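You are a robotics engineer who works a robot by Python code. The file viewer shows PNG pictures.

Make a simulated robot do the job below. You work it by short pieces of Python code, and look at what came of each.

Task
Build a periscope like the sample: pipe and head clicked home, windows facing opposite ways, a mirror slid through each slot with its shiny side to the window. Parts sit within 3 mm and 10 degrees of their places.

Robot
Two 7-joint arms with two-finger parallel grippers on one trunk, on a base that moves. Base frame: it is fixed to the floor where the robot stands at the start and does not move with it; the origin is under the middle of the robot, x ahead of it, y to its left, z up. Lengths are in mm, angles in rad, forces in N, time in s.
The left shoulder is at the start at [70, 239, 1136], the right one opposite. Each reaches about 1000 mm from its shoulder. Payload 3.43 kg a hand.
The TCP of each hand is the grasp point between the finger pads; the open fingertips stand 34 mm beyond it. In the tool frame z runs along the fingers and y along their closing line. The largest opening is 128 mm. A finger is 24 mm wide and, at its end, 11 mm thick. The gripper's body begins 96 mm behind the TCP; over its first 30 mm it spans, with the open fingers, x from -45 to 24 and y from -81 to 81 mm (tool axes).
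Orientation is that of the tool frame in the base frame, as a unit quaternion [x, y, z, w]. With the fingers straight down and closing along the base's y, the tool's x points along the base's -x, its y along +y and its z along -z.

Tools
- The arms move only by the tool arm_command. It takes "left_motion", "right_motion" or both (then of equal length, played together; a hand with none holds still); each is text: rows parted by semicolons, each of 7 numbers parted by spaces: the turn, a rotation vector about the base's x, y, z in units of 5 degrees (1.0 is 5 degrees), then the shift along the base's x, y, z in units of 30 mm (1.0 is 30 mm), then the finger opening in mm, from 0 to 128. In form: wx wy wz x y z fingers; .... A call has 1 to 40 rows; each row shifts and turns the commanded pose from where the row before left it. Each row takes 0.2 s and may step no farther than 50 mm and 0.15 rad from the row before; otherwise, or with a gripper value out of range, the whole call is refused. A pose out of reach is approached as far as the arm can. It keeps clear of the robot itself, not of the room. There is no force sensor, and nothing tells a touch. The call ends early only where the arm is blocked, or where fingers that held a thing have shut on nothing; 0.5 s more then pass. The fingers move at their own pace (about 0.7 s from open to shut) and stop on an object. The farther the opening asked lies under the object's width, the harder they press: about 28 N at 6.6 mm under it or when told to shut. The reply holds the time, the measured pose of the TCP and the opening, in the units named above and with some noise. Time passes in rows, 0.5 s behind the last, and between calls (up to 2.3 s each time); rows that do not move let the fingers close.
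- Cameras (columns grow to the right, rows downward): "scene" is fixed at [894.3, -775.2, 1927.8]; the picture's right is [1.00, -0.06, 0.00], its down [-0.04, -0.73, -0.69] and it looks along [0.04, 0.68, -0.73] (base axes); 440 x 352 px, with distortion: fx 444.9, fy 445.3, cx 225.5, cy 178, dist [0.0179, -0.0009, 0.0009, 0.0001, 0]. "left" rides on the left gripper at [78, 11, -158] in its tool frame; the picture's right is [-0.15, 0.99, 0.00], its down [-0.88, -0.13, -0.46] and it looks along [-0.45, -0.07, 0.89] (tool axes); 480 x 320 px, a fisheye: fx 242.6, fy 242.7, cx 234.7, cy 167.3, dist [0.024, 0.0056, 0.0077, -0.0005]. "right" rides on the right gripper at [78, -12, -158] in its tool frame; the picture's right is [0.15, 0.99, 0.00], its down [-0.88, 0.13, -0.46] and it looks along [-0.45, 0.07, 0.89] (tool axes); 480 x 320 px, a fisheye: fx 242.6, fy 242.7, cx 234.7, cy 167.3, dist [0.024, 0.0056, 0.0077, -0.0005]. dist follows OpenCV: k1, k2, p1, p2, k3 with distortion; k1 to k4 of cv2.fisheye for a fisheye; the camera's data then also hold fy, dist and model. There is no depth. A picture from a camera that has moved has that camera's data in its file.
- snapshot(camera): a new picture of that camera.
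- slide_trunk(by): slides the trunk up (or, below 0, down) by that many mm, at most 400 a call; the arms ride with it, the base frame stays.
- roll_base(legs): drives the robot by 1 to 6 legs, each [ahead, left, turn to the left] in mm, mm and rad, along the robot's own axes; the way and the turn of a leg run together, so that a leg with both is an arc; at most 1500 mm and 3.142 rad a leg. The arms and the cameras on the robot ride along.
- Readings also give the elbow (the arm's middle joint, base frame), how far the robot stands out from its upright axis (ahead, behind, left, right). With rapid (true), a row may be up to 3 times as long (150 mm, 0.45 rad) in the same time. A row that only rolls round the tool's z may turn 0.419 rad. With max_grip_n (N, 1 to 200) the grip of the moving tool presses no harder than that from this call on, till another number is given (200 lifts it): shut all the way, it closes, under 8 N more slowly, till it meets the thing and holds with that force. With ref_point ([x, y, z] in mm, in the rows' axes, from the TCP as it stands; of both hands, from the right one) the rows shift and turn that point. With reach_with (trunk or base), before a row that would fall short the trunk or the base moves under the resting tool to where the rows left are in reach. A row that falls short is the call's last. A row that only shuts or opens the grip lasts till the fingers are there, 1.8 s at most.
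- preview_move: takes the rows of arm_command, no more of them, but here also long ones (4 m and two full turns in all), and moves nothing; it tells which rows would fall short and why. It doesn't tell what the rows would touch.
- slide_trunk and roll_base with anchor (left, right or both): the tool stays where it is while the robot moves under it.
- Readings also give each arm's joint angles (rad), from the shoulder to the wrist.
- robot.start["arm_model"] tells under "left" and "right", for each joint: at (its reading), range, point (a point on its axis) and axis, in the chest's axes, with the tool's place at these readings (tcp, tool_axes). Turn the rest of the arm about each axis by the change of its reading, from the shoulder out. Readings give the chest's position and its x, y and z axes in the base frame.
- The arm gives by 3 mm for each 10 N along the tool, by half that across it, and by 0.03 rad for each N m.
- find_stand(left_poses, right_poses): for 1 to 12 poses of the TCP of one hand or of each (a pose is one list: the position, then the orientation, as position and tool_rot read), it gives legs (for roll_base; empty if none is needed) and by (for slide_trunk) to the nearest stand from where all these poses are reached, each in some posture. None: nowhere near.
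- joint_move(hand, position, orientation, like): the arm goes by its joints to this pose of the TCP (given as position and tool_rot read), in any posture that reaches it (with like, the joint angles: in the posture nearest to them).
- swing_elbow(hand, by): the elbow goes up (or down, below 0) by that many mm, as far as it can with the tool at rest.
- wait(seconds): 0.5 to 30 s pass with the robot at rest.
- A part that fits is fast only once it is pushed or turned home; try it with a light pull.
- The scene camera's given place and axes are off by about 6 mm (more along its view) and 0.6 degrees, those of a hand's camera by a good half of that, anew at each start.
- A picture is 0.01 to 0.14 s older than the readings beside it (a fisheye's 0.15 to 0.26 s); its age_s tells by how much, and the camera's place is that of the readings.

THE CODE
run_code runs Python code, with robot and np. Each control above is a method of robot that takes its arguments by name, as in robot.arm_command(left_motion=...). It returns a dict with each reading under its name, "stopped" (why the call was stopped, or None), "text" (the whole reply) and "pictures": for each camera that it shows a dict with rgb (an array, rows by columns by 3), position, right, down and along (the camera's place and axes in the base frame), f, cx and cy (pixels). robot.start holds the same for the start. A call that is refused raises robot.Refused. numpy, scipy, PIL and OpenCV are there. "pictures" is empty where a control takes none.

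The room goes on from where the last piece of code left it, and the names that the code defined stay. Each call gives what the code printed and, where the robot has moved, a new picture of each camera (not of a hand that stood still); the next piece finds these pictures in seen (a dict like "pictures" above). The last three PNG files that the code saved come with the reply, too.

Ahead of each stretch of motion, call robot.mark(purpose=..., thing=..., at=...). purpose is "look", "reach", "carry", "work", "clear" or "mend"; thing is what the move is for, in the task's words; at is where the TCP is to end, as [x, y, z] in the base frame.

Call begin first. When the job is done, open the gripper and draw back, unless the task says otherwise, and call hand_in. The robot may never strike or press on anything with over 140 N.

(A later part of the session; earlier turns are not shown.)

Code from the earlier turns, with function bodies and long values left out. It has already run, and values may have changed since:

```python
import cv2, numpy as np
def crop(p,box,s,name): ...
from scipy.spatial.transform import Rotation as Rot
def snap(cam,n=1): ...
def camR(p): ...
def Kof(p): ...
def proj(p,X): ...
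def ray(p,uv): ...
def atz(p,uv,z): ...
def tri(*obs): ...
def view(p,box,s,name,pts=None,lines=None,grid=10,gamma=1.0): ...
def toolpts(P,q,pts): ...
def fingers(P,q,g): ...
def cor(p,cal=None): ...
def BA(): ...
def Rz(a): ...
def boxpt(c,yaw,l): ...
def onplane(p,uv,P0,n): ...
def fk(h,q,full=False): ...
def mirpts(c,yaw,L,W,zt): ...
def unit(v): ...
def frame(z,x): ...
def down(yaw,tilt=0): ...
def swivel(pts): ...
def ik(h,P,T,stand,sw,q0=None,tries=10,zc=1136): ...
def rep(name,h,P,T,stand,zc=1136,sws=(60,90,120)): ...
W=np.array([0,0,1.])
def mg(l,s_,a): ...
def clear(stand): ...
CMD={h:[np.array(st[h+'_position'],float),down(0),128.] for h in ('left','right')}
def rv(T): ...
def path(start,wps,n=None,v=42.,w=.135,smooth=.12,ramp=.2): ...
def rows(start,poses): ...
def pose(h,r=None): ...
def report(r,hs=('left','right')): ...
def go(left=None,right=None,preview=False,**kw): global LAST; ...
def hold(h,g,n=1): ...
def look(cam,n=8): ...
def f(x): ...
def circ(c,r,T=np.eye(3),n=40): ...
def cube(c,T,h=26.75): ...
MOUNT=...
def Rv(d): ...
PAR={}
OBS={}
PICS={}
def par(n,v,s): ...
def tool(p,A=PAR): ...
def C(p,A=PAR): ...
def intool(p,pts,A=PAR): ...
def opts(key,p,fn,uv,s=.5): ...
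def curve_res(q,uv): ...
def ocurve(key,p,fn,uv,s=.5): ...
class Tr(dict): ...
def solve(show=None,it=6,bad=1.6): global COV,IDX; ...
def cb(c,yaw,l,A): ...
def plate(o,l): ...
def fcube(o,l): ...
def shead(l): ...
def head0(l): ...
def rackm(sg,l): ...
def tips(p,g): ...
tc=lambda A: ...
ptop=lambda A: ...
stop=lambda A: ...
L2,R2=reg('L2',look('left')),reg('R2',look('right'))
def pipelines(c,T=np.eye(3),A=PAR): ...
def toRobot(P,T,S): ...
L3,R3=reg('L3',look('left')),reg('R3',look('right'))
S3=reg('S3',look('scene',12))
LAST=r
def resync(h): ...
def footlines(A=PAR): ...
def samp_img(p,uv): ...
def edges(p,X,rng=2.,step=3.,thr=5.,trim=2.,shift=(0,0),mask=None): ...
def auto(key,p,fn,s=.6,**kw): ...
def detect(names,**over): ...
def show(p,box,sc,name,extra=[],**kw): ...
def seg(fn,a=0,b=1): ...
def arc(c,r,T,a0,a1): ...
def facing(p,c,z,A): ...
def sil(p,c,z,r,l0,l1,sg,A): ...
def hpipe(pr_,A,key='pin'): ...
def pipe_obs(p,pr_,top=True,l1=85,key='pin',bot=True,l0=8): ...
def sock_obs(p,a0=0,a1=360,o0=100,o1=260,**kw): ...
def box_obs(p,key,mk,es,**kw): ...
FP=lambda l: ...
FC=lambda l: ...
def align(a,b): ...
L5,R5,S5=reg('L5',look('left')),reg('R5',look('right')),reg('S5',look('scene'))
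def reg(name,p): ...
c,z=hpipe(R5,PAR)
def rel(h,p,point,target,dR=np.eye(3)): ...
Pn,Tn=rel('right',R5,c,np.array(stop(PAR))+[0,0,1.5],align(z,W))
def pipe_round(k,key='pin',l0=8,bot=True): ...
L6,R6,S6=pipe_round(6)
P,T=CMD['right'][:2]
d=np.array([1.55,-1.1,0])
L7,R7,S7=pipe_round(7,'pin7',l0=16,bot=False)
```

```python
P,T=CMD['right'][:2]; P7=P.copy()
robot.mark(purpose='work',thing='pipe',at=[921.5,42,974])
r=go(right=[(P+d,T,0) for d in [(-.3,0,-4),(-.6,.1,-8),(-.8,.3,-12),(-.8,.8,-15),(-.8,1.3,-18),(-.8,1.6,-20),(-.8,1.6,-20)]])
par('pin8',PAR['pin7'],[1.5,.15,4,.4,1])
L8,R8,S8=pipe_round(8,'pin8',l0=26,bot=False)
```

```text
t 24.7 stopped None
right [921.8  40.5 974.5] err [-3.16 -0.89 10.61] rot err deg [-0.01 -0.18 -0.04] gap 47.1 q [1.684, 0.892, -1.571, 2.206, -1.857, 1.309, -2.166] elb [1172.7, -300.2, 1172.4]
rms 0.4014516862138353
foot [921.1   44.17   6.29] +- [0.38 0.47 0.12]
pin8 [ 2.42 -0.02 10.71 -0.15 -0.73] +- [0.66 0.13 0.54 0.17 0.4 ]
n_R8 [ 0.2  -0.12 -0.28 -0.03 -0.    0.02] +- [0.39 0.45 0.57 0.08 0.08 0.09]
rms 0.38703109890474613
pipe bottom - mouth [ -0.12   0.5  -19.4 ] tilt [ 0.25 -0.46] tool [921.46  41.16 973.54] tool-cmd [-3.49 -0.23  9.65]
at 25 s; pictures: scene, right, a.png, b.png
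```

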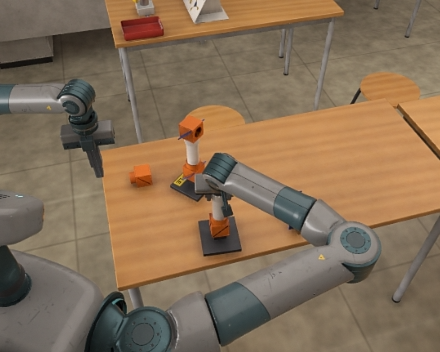

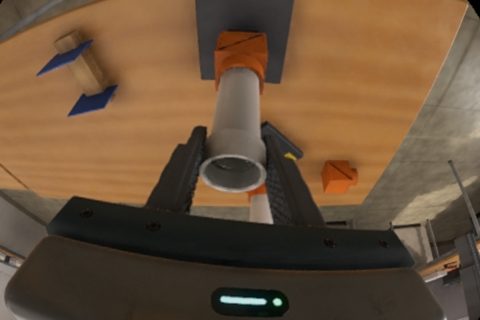

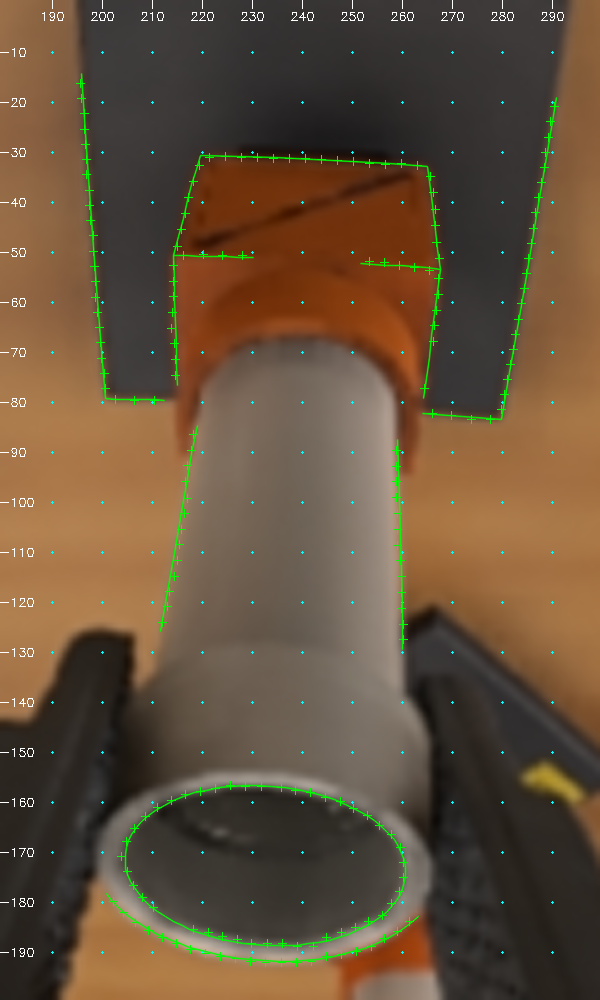

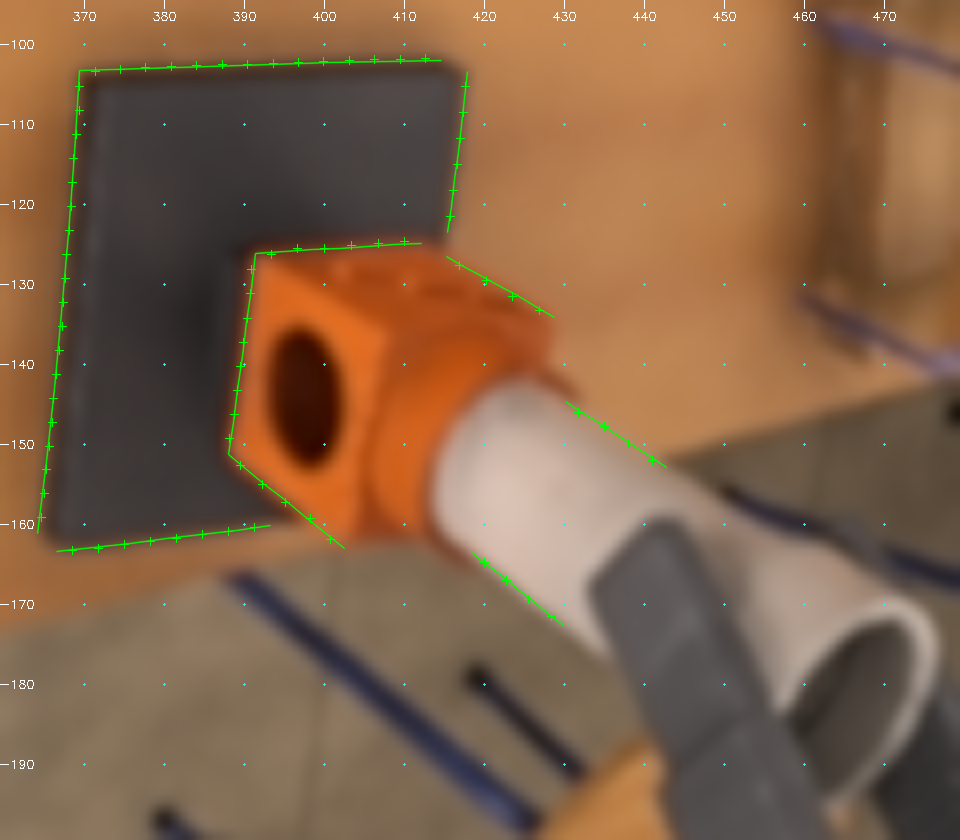

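```python
robot.mark(purpose='work',thing='pipe',at=[921.5,42,976])
r=go(right=[(P7+d,T,0) for d in [(-.8,.9,-16),(-.8,.3,-12.5),(-.8,0,-10.2),(-.8,0,-10.2)]])
par('pin9',PAR['pin8'],[1,.15,2,.4,1])
L9,R9,S9=pipe_round(9,'pin9',l0=26,bot=False)
def ecc(a,b,box):
    x0,y0,x1,y1=box; A_=a['rgbf'][y0:y1,x0:x1].mean(2); B_=b['rgbf'][y0:y1,x0:x1].mean(2)
    return cv2.findTransformECC(A_,B_,np.eye(2,3,dtype=np.float32),cv2.MOTION_TRANSLATION)[1][:,2]
print('foot in right cam',ecc(R8,R9,(205,22,275,60)),'rack in right cam',ecc(R8,R9,(30,25,125,125)),'plate in scene',ecc(S8,S9,(195,230,245,258)))
```

```text
t 25.8 stopped None
right [921.9  40.6 974.5] err [-3.06  0.81  0.81] rot err deg [-0.01 -0.18 -0.04] gap 47.1 q [1.686, 0.894, -1.569, 2.213, -1.855, 1.312, -2.161] elb [1172.7, -300.2, 1172.4]
rms 0.3910093185288371
  bad R9:fc3 [-0.07 -0.65 -0.94 -0.37 -0.8   3.52  2.51  0.34]
foot [921.05  44.13   6.28] +- [0.35 0.45 0.12]
pin9 [ 2.3  -0.03 10.77 -0.13 -0.62] +- [0.58 0.13 0.49 0.17 0.38]
n_R9 [ 0.09 -0.17 -0.26 -0.02  0.    0.02] +- [0.37 0.43 0.57 0.08 0.08 0.09]
rms 0.3780211325874959
pipe bottom - mouth [ -0.18   0.22 -19.36] tilt [ 0.3  -0.35] tool [921.44  41.2  973.6 ] tool-cmd [-3.52  1.41 -0.08]
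foot in right cam [ 0.02 -0.03] rack in right cam [-0.04  0.06] plate in scene [-0.01 -0.  ]
at 26 s; pictures: scene, a.png, b.png
```

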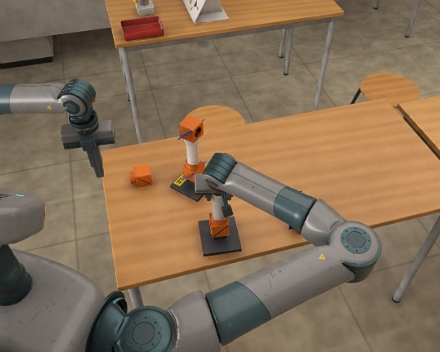

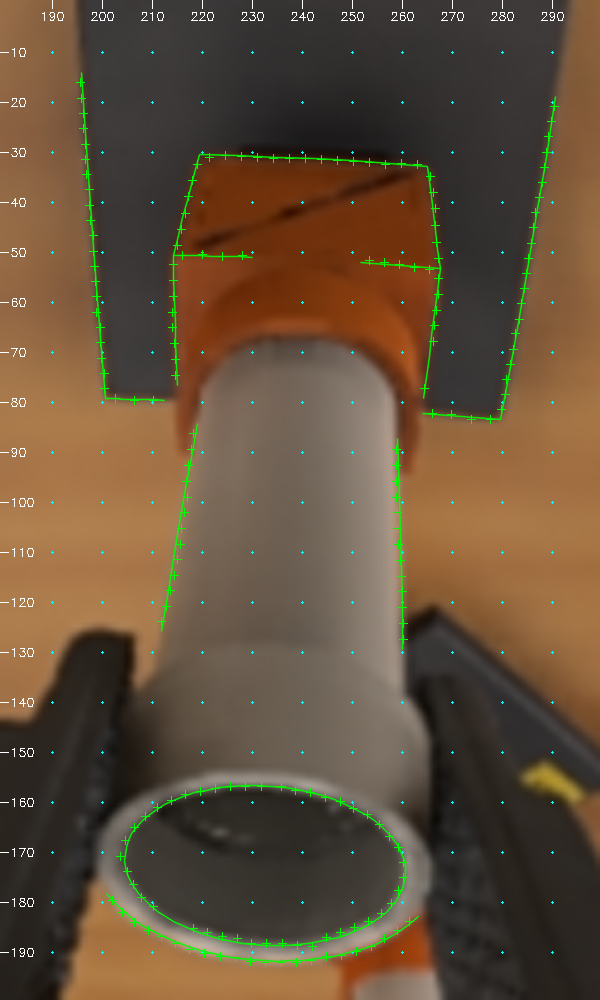

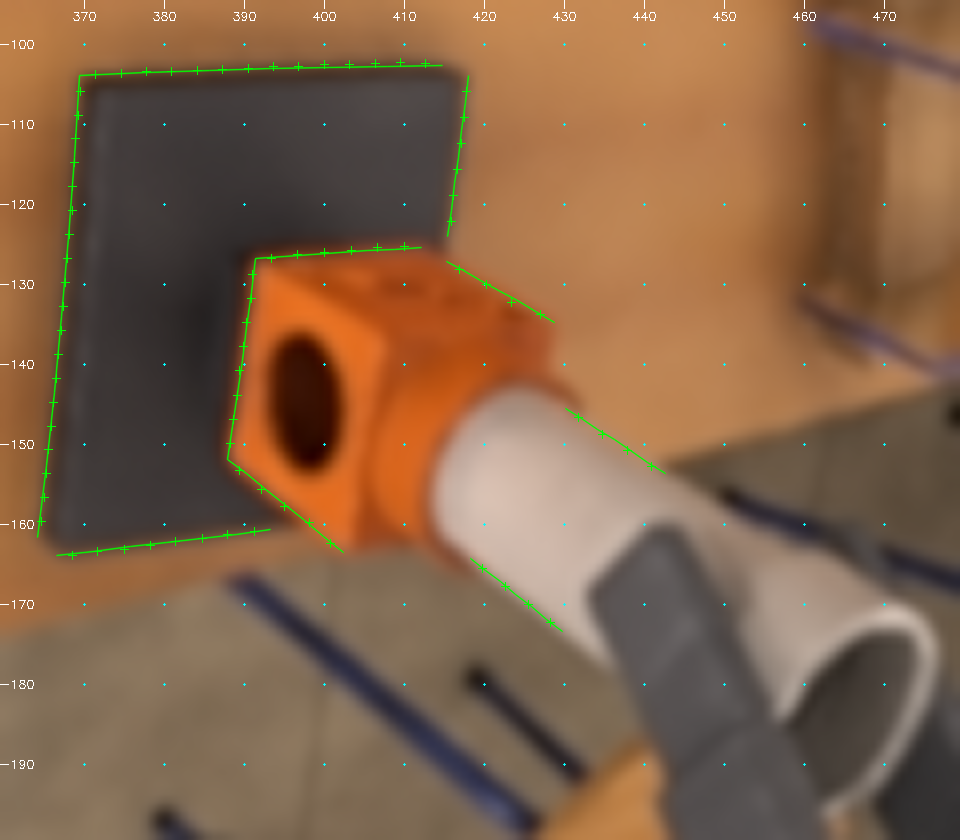

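```python
S2=np.array([524.4,-425,67.9])
par('head1',[667,301,10],30)
H1=lambda l:(lambda A:cb([*A['head1'][:2],A['zt'][0]+A['h'][0]],A['head1'][2],l,A))
opts('h1',S3,H1([[-1,-1,1],[1,-1,1],[-1,1,1],[1,1,1],[1,-1,-1]]),[(134.4,176.8),(150.7,174.2),(133,165.3),(148.7,163),(152.6,184.5)],.4)
opts('h1',R3,H1([[-1,-1,1],[1,-1,1],[1,-1,-1],[-1,-1,-1],[-1,1,1],[1,1,1]]),[(362,161.3),(346.7,174),(342.5,157),(357,144),(376.5,168),(361.5,179.5)],.7)
solve(['head1'],it=3)
view(C(R9),(310,145,370,205),14,'a.png',lines=cube(H1([0,0,0])(PAR),Rz(PAR['head1'][2]),PAR['h'][0]))
U=Rz(PAR['foot'][2])[:,0]; V=Rz(PAR['foot'][2])[:,1]; Sd=unit(U+W); Nn=unit(W-U)
hy=PAR['head1'][2]+180; HG=np.r_[PAR['head1'][:2],PAR['zt'][0]+39]
rep('grasp','left',HG,down(hy),S2,sws=(90,))
rep('mount','left',[909,43,1035],frame(U,W),S2,sws=(40,60,90))
print(LAST['left_joint angles'])
```

```text
head1 [666.66 299.09   9.37] +- [0.73 1.   0.85]
rms 0.38167710486158624
grasp
   90 [ 1.43  0.39 -1.59  1.23 -1.66  1.46 -0.18] elb [ 362.  157. 1077.] wr [ 667.  299. 1037.]
   90 [ 1.43  0.39 -1.59  1.23  1.48 -1.46  2.97] elb [ 362.  157. 1077.] wr [ 667.  299. 1037.]
mount
   40 [ 0.77  0.18 -0.9   2.06 -2.66  0.72  0.35] elb [398.  41. 841.] wr [ 674.   17. 1035.]
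   40 [ 0.77  0.18 -0.9   2.06  0.48 -0.72 -2.8 ] elb [398.  41. 841.] wr [ 674.   17. 1035.]
   60 [ 1.    0.32 -1.19  2.06  0.21 -0.61 -2.3 ] elb [369. 104. 920.] wr [ 674.   17. 1035.]
   90 [ 1.42  0.37 -1.68  2.06 -0.31 -0.63 -1.44] elb [ 368.  156. 1067.] wr [ 674.   17. 1035.]
[1.778, 0.63, -1.447, 2.005, -1.316, 1.717, 1.918]
at 26 s; pictures: a.png
```

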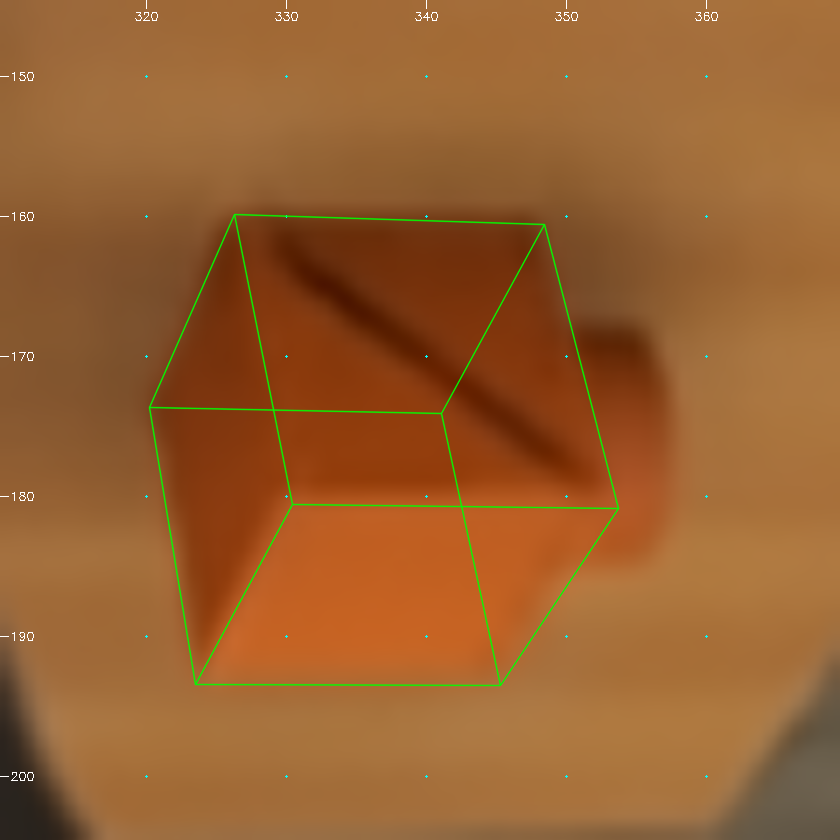

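```python
for b in (0,8):
    Tg=down(hy,b); Tm=frame(U*np.cos(np.radians(b))-W*np.sin(np.radians(b)),W)
    p1=path(CMD['left'],[([640,270,940],down(hy+25,b),85),(HG+[0,0,55],Tg,85),(HG,Tg,80)],n=12)
    p2=path(p1[-1],[(HG+[0,-10,60],Tg,0),([800,70,1030],Rot.from_rotvec(.8*rv(Tm@Tg.T)).as_matrix()@Tg,0),([900,43,1050],Tm,0),([909,43,1010],Tm,0)],n=24)
    go(left=p1+p2,preview=True)
```

```text
36 rows: every row is in reach
36 rows: every row is in reach
at 26 s; pictures: scene
```

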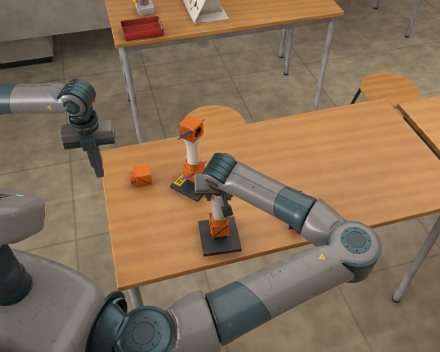

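```python
P,T=CMD['right'][:2]; P=P+[0,0,-2]
robot.mark(purpose='clear',thing='pipe',at=[942,-60,1110])
pr=[(P,T,60),(P,T,80),(P,T,80)]; pr+=path(pr[-1],[(P-T[:,2]*60,T,80),([945,-62,1108],down(92,24),80)],n=7)
go(right=pr)
b=6; Tg=down(hy,b)
robot.mark(purpose='mend',thing='head',at=HG.tolist())
r=go(left=path(CMD['left'],[([645,270,950],down(hy+25,b),85),(HG+[3,0,62],Tg,85)],n=14,smooth=.2))
L10,R10,S10=reg('L10',look('left')),reg('R10',look('right')),reg('S10',look('scene'))
view(C(L10),(160,80,320,210),7,'a.png',lines=cube(H1([0,0,0])(PAR),Rz(PAR['head1'][2]),PAR['h'][0]))
```

```text
t 28.7 stopped None
right [ 943.5  -62.2 1109.8] err [-1.5 -0.2  1.8] rot err deg [ 0.08  0.01 -0.09] gap 79.8 q [1.962, 1.047, -1.408, 2.281, -1.412, 1.538, -2.285] elb [1184.4, -379.4, 1233.3]
t 32.8 stopped None
left [667.4 299.8 861.7] err [-2.26  0.71 -1.41] rot err deg [0.03 0.1  0.17] gap 85.2 q [1.511, 0.33, -1.562, 1.164, -1.642, 1.639, -0.183] elb [385.6, 151.4, 1110.8]
at 33 s; pictures: scene, right, left, a.png
```

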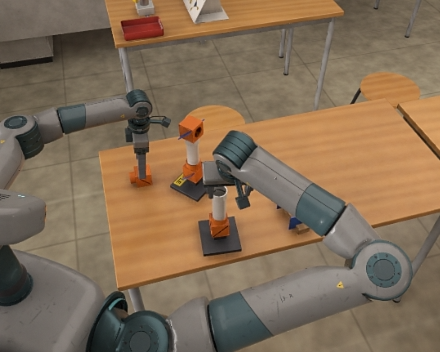

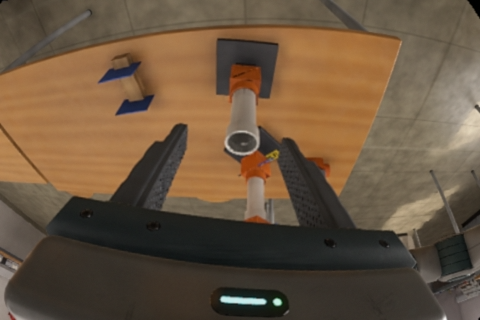

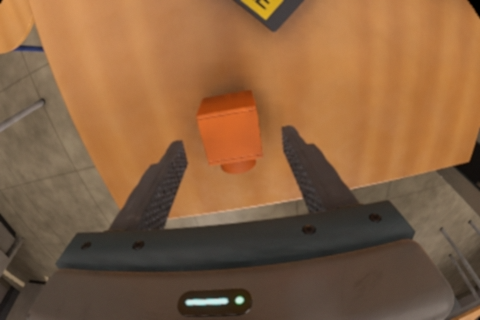

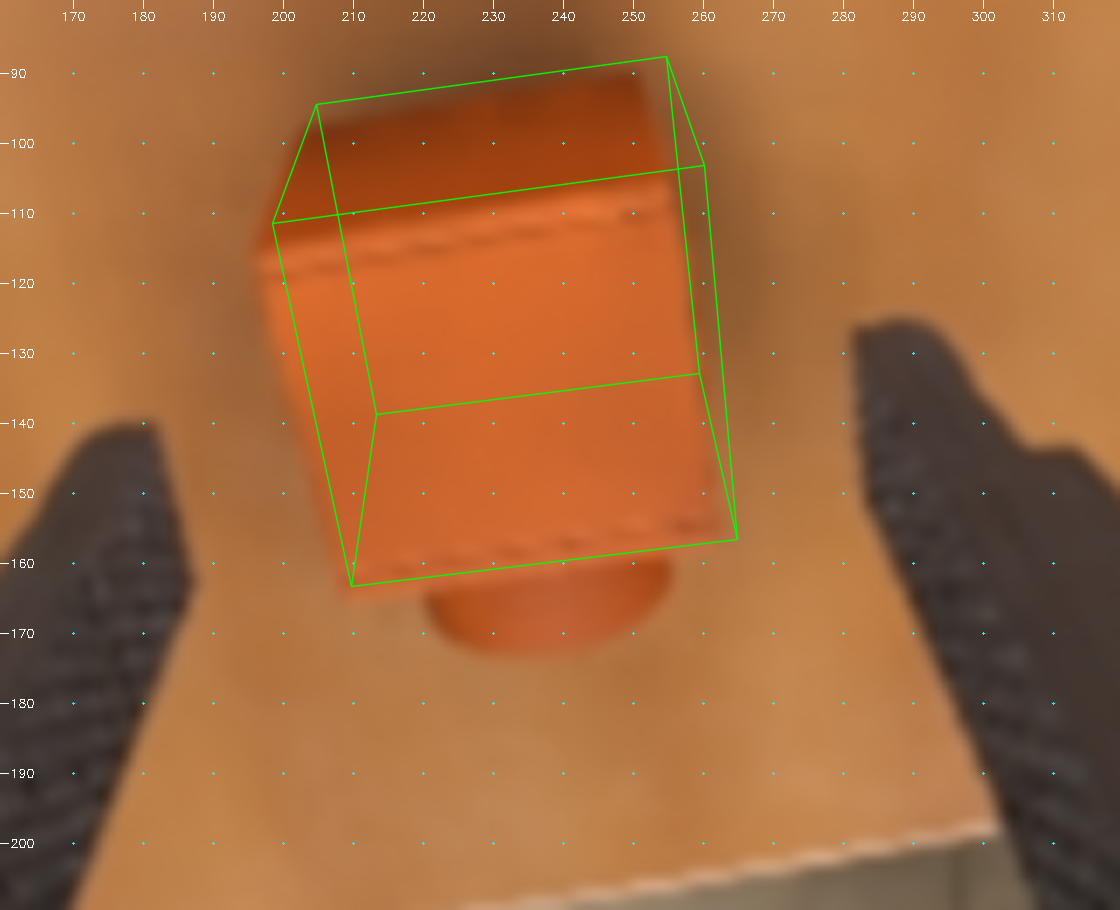

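```python
opts('h1',L10,H1([[1,1,1],[1,-1,1],[-1,-1,1],[-1,1,1],[1,-1,-1]]),[(195.5,115.3),(255.8,105.8),(262.7,157),(208,165.7),(251,89.3)],.8)
solve(['head1'],it=2)
box_obs(L10,'h',H1,[([1,1,1],[1,-1,1]),([1,-1,1],[-1,-1,1]),([1,1,1],[-1,1,1]),([1,1,-1],[1,-1,-1]),([1,1,-1],[1,1,1]),([1,-1,-1],[1,-1,1]),([-1,1,1],[-1,-1,1],0,.22)])
opts('splate',L10,plate('samp',[[-1,-1,0]]),[(274.5,30.5)],1.2)
detect(['L10'],rng=1.5); solve(['head1','n_L10','h','cal_left','zt'],it=3)
show(L10,(160,0,320,190),5,'a.png',extra=[plate('samp',[[-1,1,1],[-1,-1,1],[1,-1,1]])(PAR)])
view(L2,(170,95,290,215),8,'b.png',grid=10)
print(tool(L10)[0]-L10['cmd'][0])
```

```text
head1 [665.65 300.48  10.58] +- [0.59 0.67 0.47]
rms 0.38914366305908554
cal_left [ 2.2   1.91 -2.56  0.06 -0.05 -0.55] +- [0.4  0.44 0.61 0.09 0.09 0.08]
zt [761.72] +- [0.64]
h [26.8] +- [0.06]
head1 [665.21 301.    11.17] +- [0.55 0.61 0.36]
n_L10 [ 1.47 -0.52  0.77 -0.   -0.02 -0.  ] +- [0.54 0.6  0.63 0.09 0.09 0.09]
rms 0.39489762699313413
  bad L10:splate [-2.49  0.26]
[-1.23  0.46  0.65]
at 33 s; pictures: a.png, b.png
```

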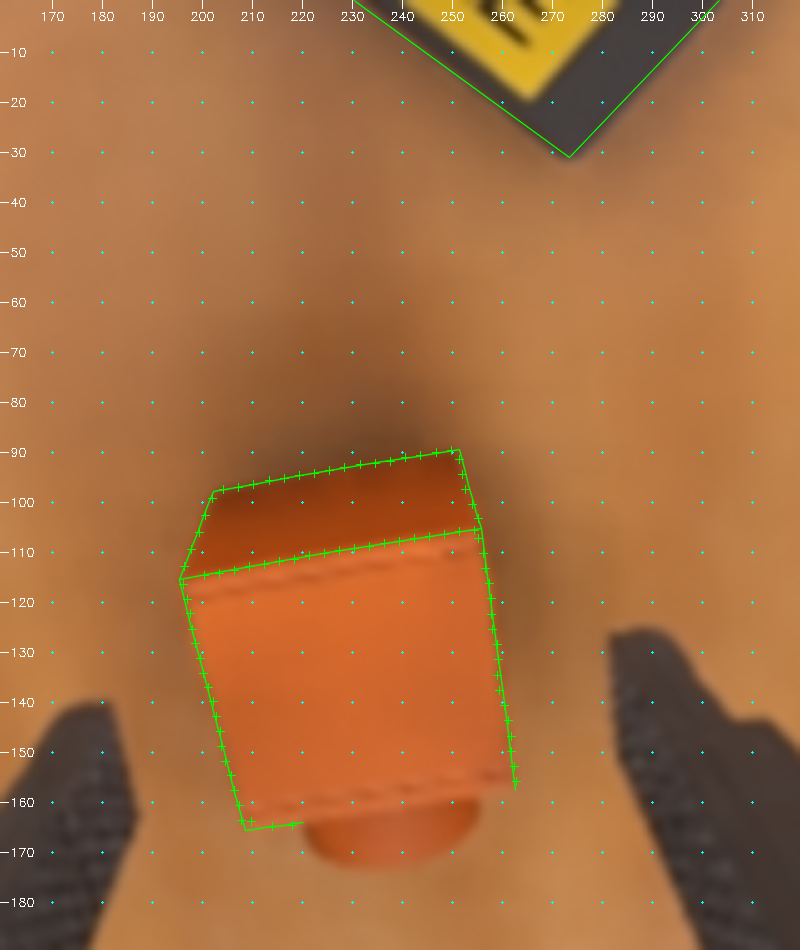

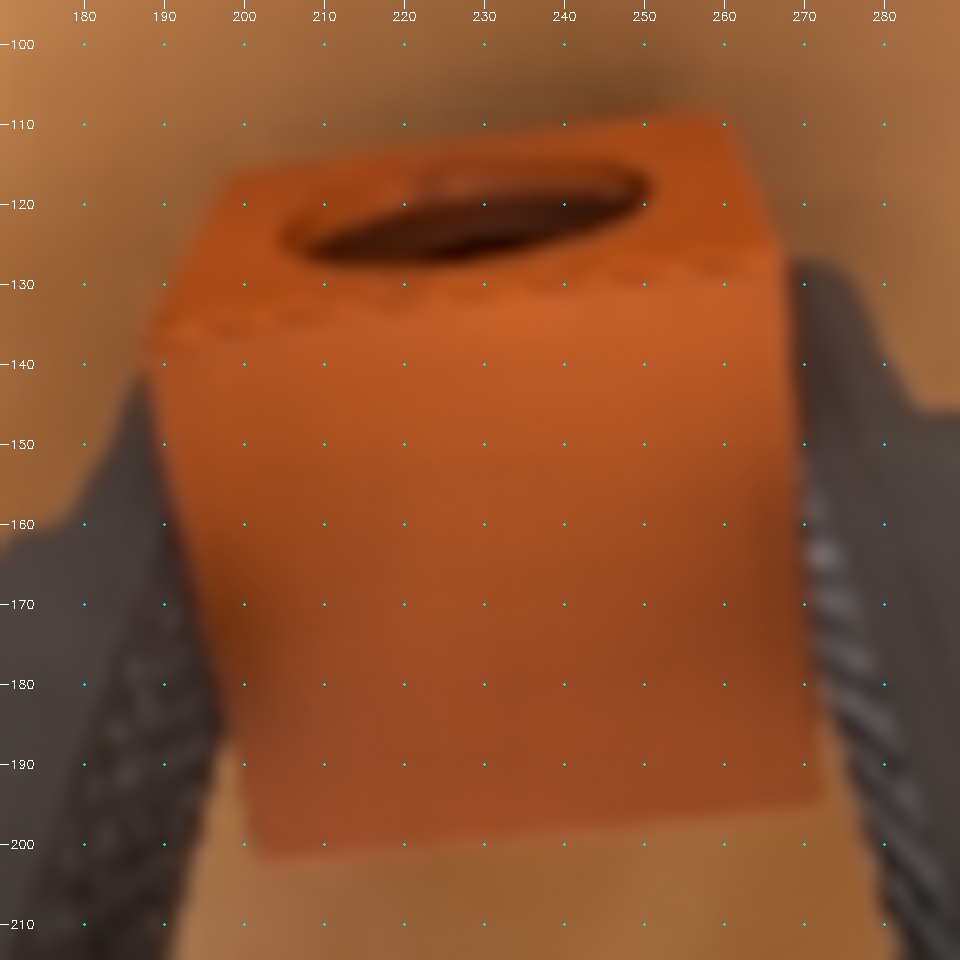

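```python
opts('splate',L10,plate('samp',[[-1,-1,1]]),[(273.7,31.3)],1.)
hy=191.2; Tg=down(hy,6); hc=H1([0,0,0])(PAR); HG=hc-Tg[:,2]*13.5
off=tool(L10)[0]-L10['cmd'][0]
robot.mark(purpose='mend',thing='head',at=HG.tolist())
pl=path(CMD['left'],[(HG-off,Tg,76)],n=5); pl+=[(pl[-1][0],Tg,g) for g in (64,0,0,0)]
go(left=pl); L11=reg('L11',look('left'))
go(left=path(CMD['left'],[(HG-off+[0,0,25],Tg,0)],n=4)); L12=reg('L12',look('left'))
print(ecc(L11,L12,(200,120,262,190)))
view(C(L11),(160,95,310,225),7,'a.png',lines=cube(hc,Rz(PAR['head1'][2]),PAR['h'][0]))
view(L12,(160,95,310,225),7,'b.png')
```

```text
t 35.4 stopped None
left [663.7 302.4 799.3] err [-4.12  1.59 -2.  ] rot err deg [-0.22  0.08  0.07] gap 53.6 q [1.431, 0.318, -1.587, 1.117, -1.682, 1.56, -0.183] elb [388.2, 150.4, 1079.9]
t 36.8 stopped None
left [665.6 302.1 823.2] err [-2.22  1.29 -3.1 ] rot err deg [-0.22  0.08  0.07] gap 53.6 q [1.463, 0.325, -1.576, 1.136, -1.665, 1.593, -0.175] elb [388.1, 153.5, 1093.0]
[ 1.01 -0.07]
at 37 s; pictures: scene, left, a.png, b.png
```

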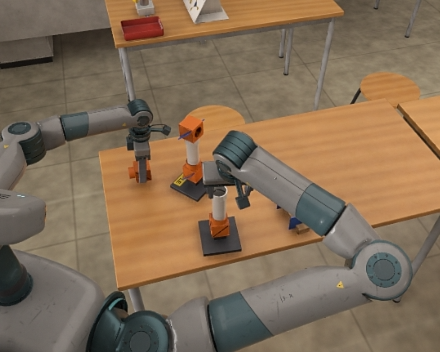

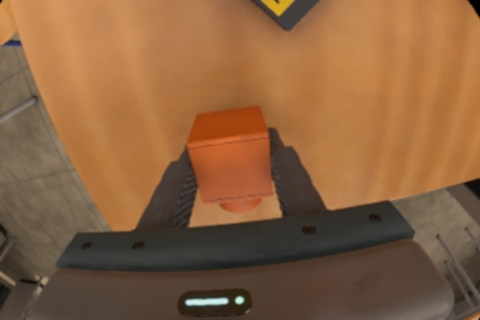

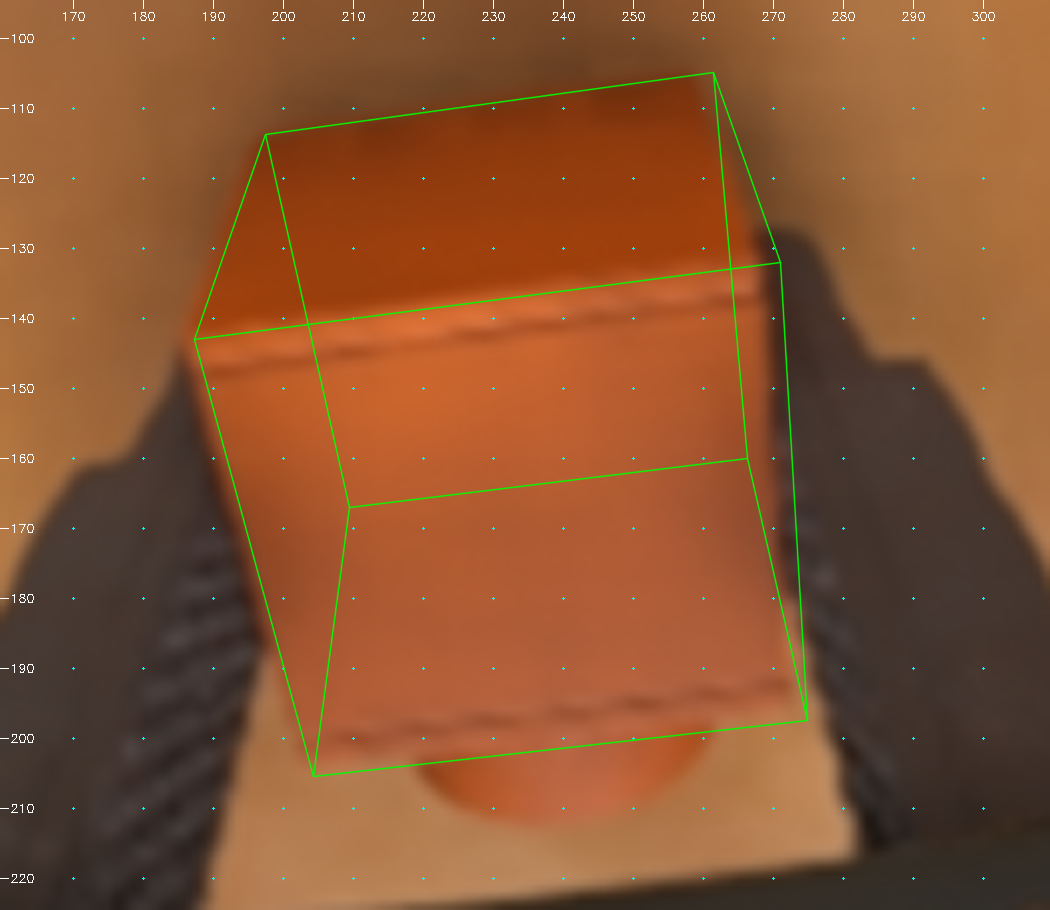

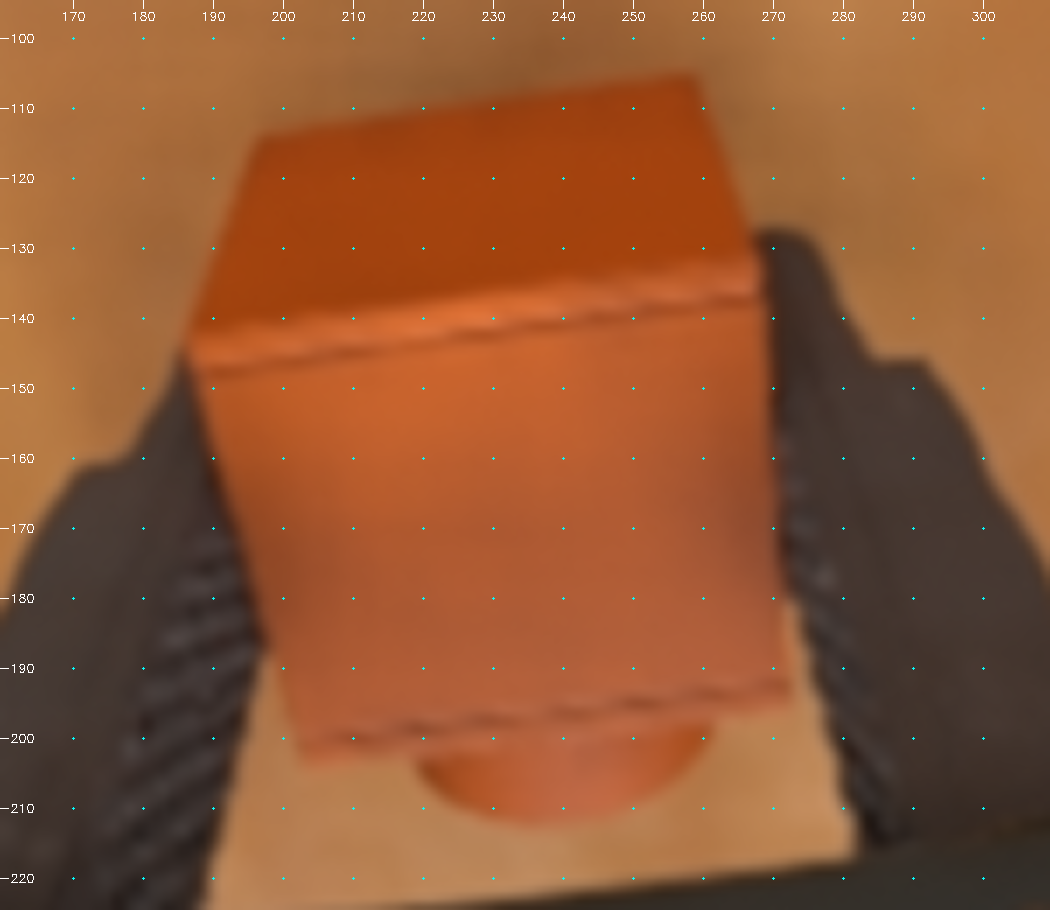

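```python
Hn=Tg.T@frame(Rz(11.2)[:,0],-W)
par('hin',[0,0,12,0,0,0],[3,.25,2,.15,.8,.15])
def hhead(pl_,A,key='hin'):
    P,T=tool(pl_,A); x=A[key]; return P+T@x[:3],T@Rv(x[3:])@Hn
def HH(pl_,key='hin'):
    def mk(l):
        def f(A):
            c,T=hhead(pl_,A,key); return c+(np.array(l,float)*A['h'][0])@T.T
        return f
    return mk
def spig_end(pl_,A,key='hin'):
    c,T=hhead(pl_,A,key); return c-T[:,2]*(A['h'][0]+A['spig'][0]),T
par('rs',19.7,1)
def head_own(p,key='hin',sp=True):
    box_obs(p,'hh',HH(p,key),[([1,1,1],[1,-1,1]),([-1,1,1],[-1,-1,1]),([1,1,1],[-1,1,1]),([1,-1,1],[-1,-1,1],0,.8),([-1,1,1],[-1,1,-1]),([-1,-1,1],[-1,-1,-1]),([-1,1,-1],[-1,-1,-1],0,.22),([-1,1,-1],[-1,-1,-1],.85,1)])
    if sp: auto('sp',p,lambda A:arc(spig_end(p,A,key)[0],A['rs'][0],spig_end(p,A,key)[1],125,235))
head_own(L12); detect(['L12'],rng=2.5); solve([],it=2); detect(['L12'],rng=1.3); solve(['hin','spig','rs','h','cal_left','foot','zt'],it=3)
show(L12,(160,95,310,225),7,'a.png')
c,z=hpipe(R9,PAR,'pin9'); PTOP=c+z*PAR['pipe'][0]; print(PTOP)
e,Th=spig_end(L12,PAR); dR=Rz(PAR['foot'][2])@Th.T
Pn,Tn=rel('left',L12,e,np.r_[PAR['foot'][:2],PTOP[2]+9],dR); print(Pn)
Tf=lambda f:Rot.from_rotvec(f*rv(Tn@Tg.T)).as_matrix()@Tg
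pl=path(CMD['left'],[([690,200,862],Tf(.2),0),([790,72,985],Tf(.8),0),([855,42,1056],Tn,0),(Pn+[-12,0,12],Tn,0),(Pn,Tn,0)],n=24,smooth=.08)
print(np.array([p[0] for p in pl[-8:]]))
go(left=pl,preview=True)
```

```text
rms 0.4051778927281841
cal_left [ 2.1   1.81 -2.66  0.03 -0.03 -0.53] +- [0.34 0.44 0.59 0.09 0.08 0.08]
zt [761.81] +- [0.63]
foot [921.02  44.2    6.34] +- [0.35 0.43 0.12]
h [26.79] +- [0.06]
spig [17.46] +- [0.57]
hin [ 0.87  0.03 13.26  0.07  2.8  -0.04] +- [0.33 0.17 0.76 0.14 0.28 0.13]
rs [20.98] +- [0.55]
rms 0.39305804067139793
[921.57  43.62 984.21]
[ 910.35   41.76 1040.46]
[[ 808.77   63.9  1005.41]
 [ 826.86   55.01 1025.2 ]
 [ 847.49   48.04 1041.17]
 [ 869.11   43.84 1049.02]
 [ 887.34   41.83 1051.36]
 [ 901.47   41.76 1048.22]
 [ 908.22   41.76 1042.59]
 [ 910.35   41.76 1040.46]]
24 rows: every row is in reach
at 37 s; pictures: scene, a.png
```

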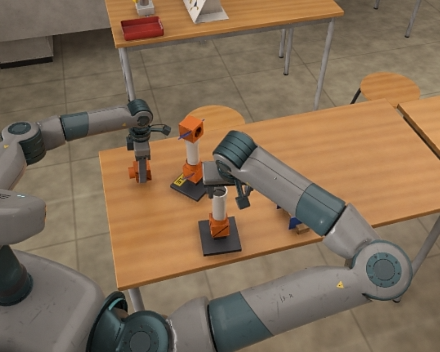

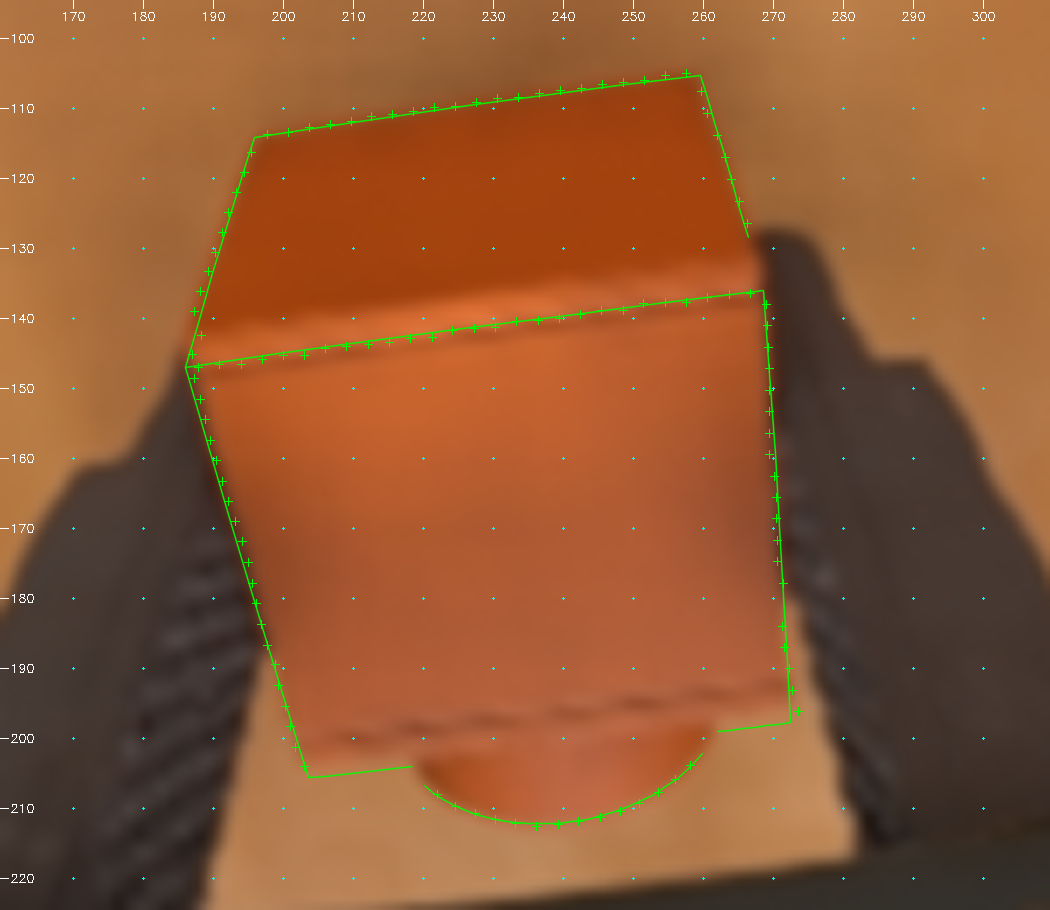

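```python
for k in [k for k in OBS if k.startswith('L12:')]: del OBS[k]
opts('cor',L12,HH(L12)([[-1,1,1],[-1,-1,1],[-1,-1,-1],[-1,1,-1],[1,1,1],[1,-1,1]]),[(185.7,142.3),(268.7,131.5),(272.7,195.7),(202.5,204.2),(196,113.8),(259.4,104.7)],.7)
solve(['hin'],it=3); detect(['L12'],rng=1.3); solve(['hin','spig','rs','h','cal_left','foot','zt'],it=3)
show(L12,(160,95,310,225),7,'a.png')
assert abs(PAR['hin'][4])<1
e,Th=spig_end(L12,PAR); dR=Rz(PAR['foot'][2])@Th.T
Pn,Tn=rel('left',L12,e,np.r_[PAR['foot'][:2],PTOP[2]+9],dR); print(Pn)
pl=path(CMD['left'],[([690,200,862],Tf(.2),0),([790,72,985],Tf(.8),0),([855,42,1056],Tn,0),(Pn+[-12,0,12],Tn,0),(Pn,Tn,0)],n=24,smooth=.08)
robot.mark(purpose='carry',thing='head',at=Pn.tolist())
r=go(left=pl)
L13,R13,S13=reg('L13',look('left')),reg('R13',look('right')),reg('S13',look('scene'))
def headlines(pl_,key='hin'):
    c,T=hhead(pl_,PAR,key); return cube(c,T,PAR['h'][0])+[circ(spig_end(pl_,PAR,key)[0],PAR['rs'][0],T)]
PLn=[circ(PTOP,PAR['pipe'][1]),circ(PTOP,PAR['pipe'][2])]
view(C(L13),(160,95,310,235),7,'b.png',lines=headlines(L13)[-1:]+PLn)
view(C(R13),(200,50,310,210),7,'c.png',lines=headlines(L13)+PLn)
```

```text
hin [ 2.11  0.08 13.33  0.04  0.04  0.  ] +- [0.47 0.19 0.96 0.14 0.45 0.14]
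rms 0.3908895748853328
cal_left [ 2.16  1.98 -2.74  0.07 -0.04 -0.54] +- [0.34 0.44 0.59 0.09 0.08 0.07]
zt [761.87] +- [0.63]
foot [921.01  44.26   6.33] +- [0.35 0.43 0.11]
h [26.79] +- [0.06]
spig [17.14] +- [0.62]
hin [ 1.64 -0.01 14.56  0.09  0.17 -0.01] +- [0.32 0.17 0.7  0.13 0.24 0.13]
rs [20.72] +- [0.6]
rms 0.389118595396808
[ 908.94   41.63 1038.92]
t 41.9 stopped None
left [ 905.8   42.6 1037.1] err [-3.14  0.97 -1.82] rot err deg [-0.1   0.13 -0.02] gap 53.6 q [1.002, 0.295, -1.117, 2.082, -2.73, 0.747, 0.674] elb [376.4, 101.3, 921.1]
at 42 s; pictures: scene, left, a.png, b.png, c.png
```

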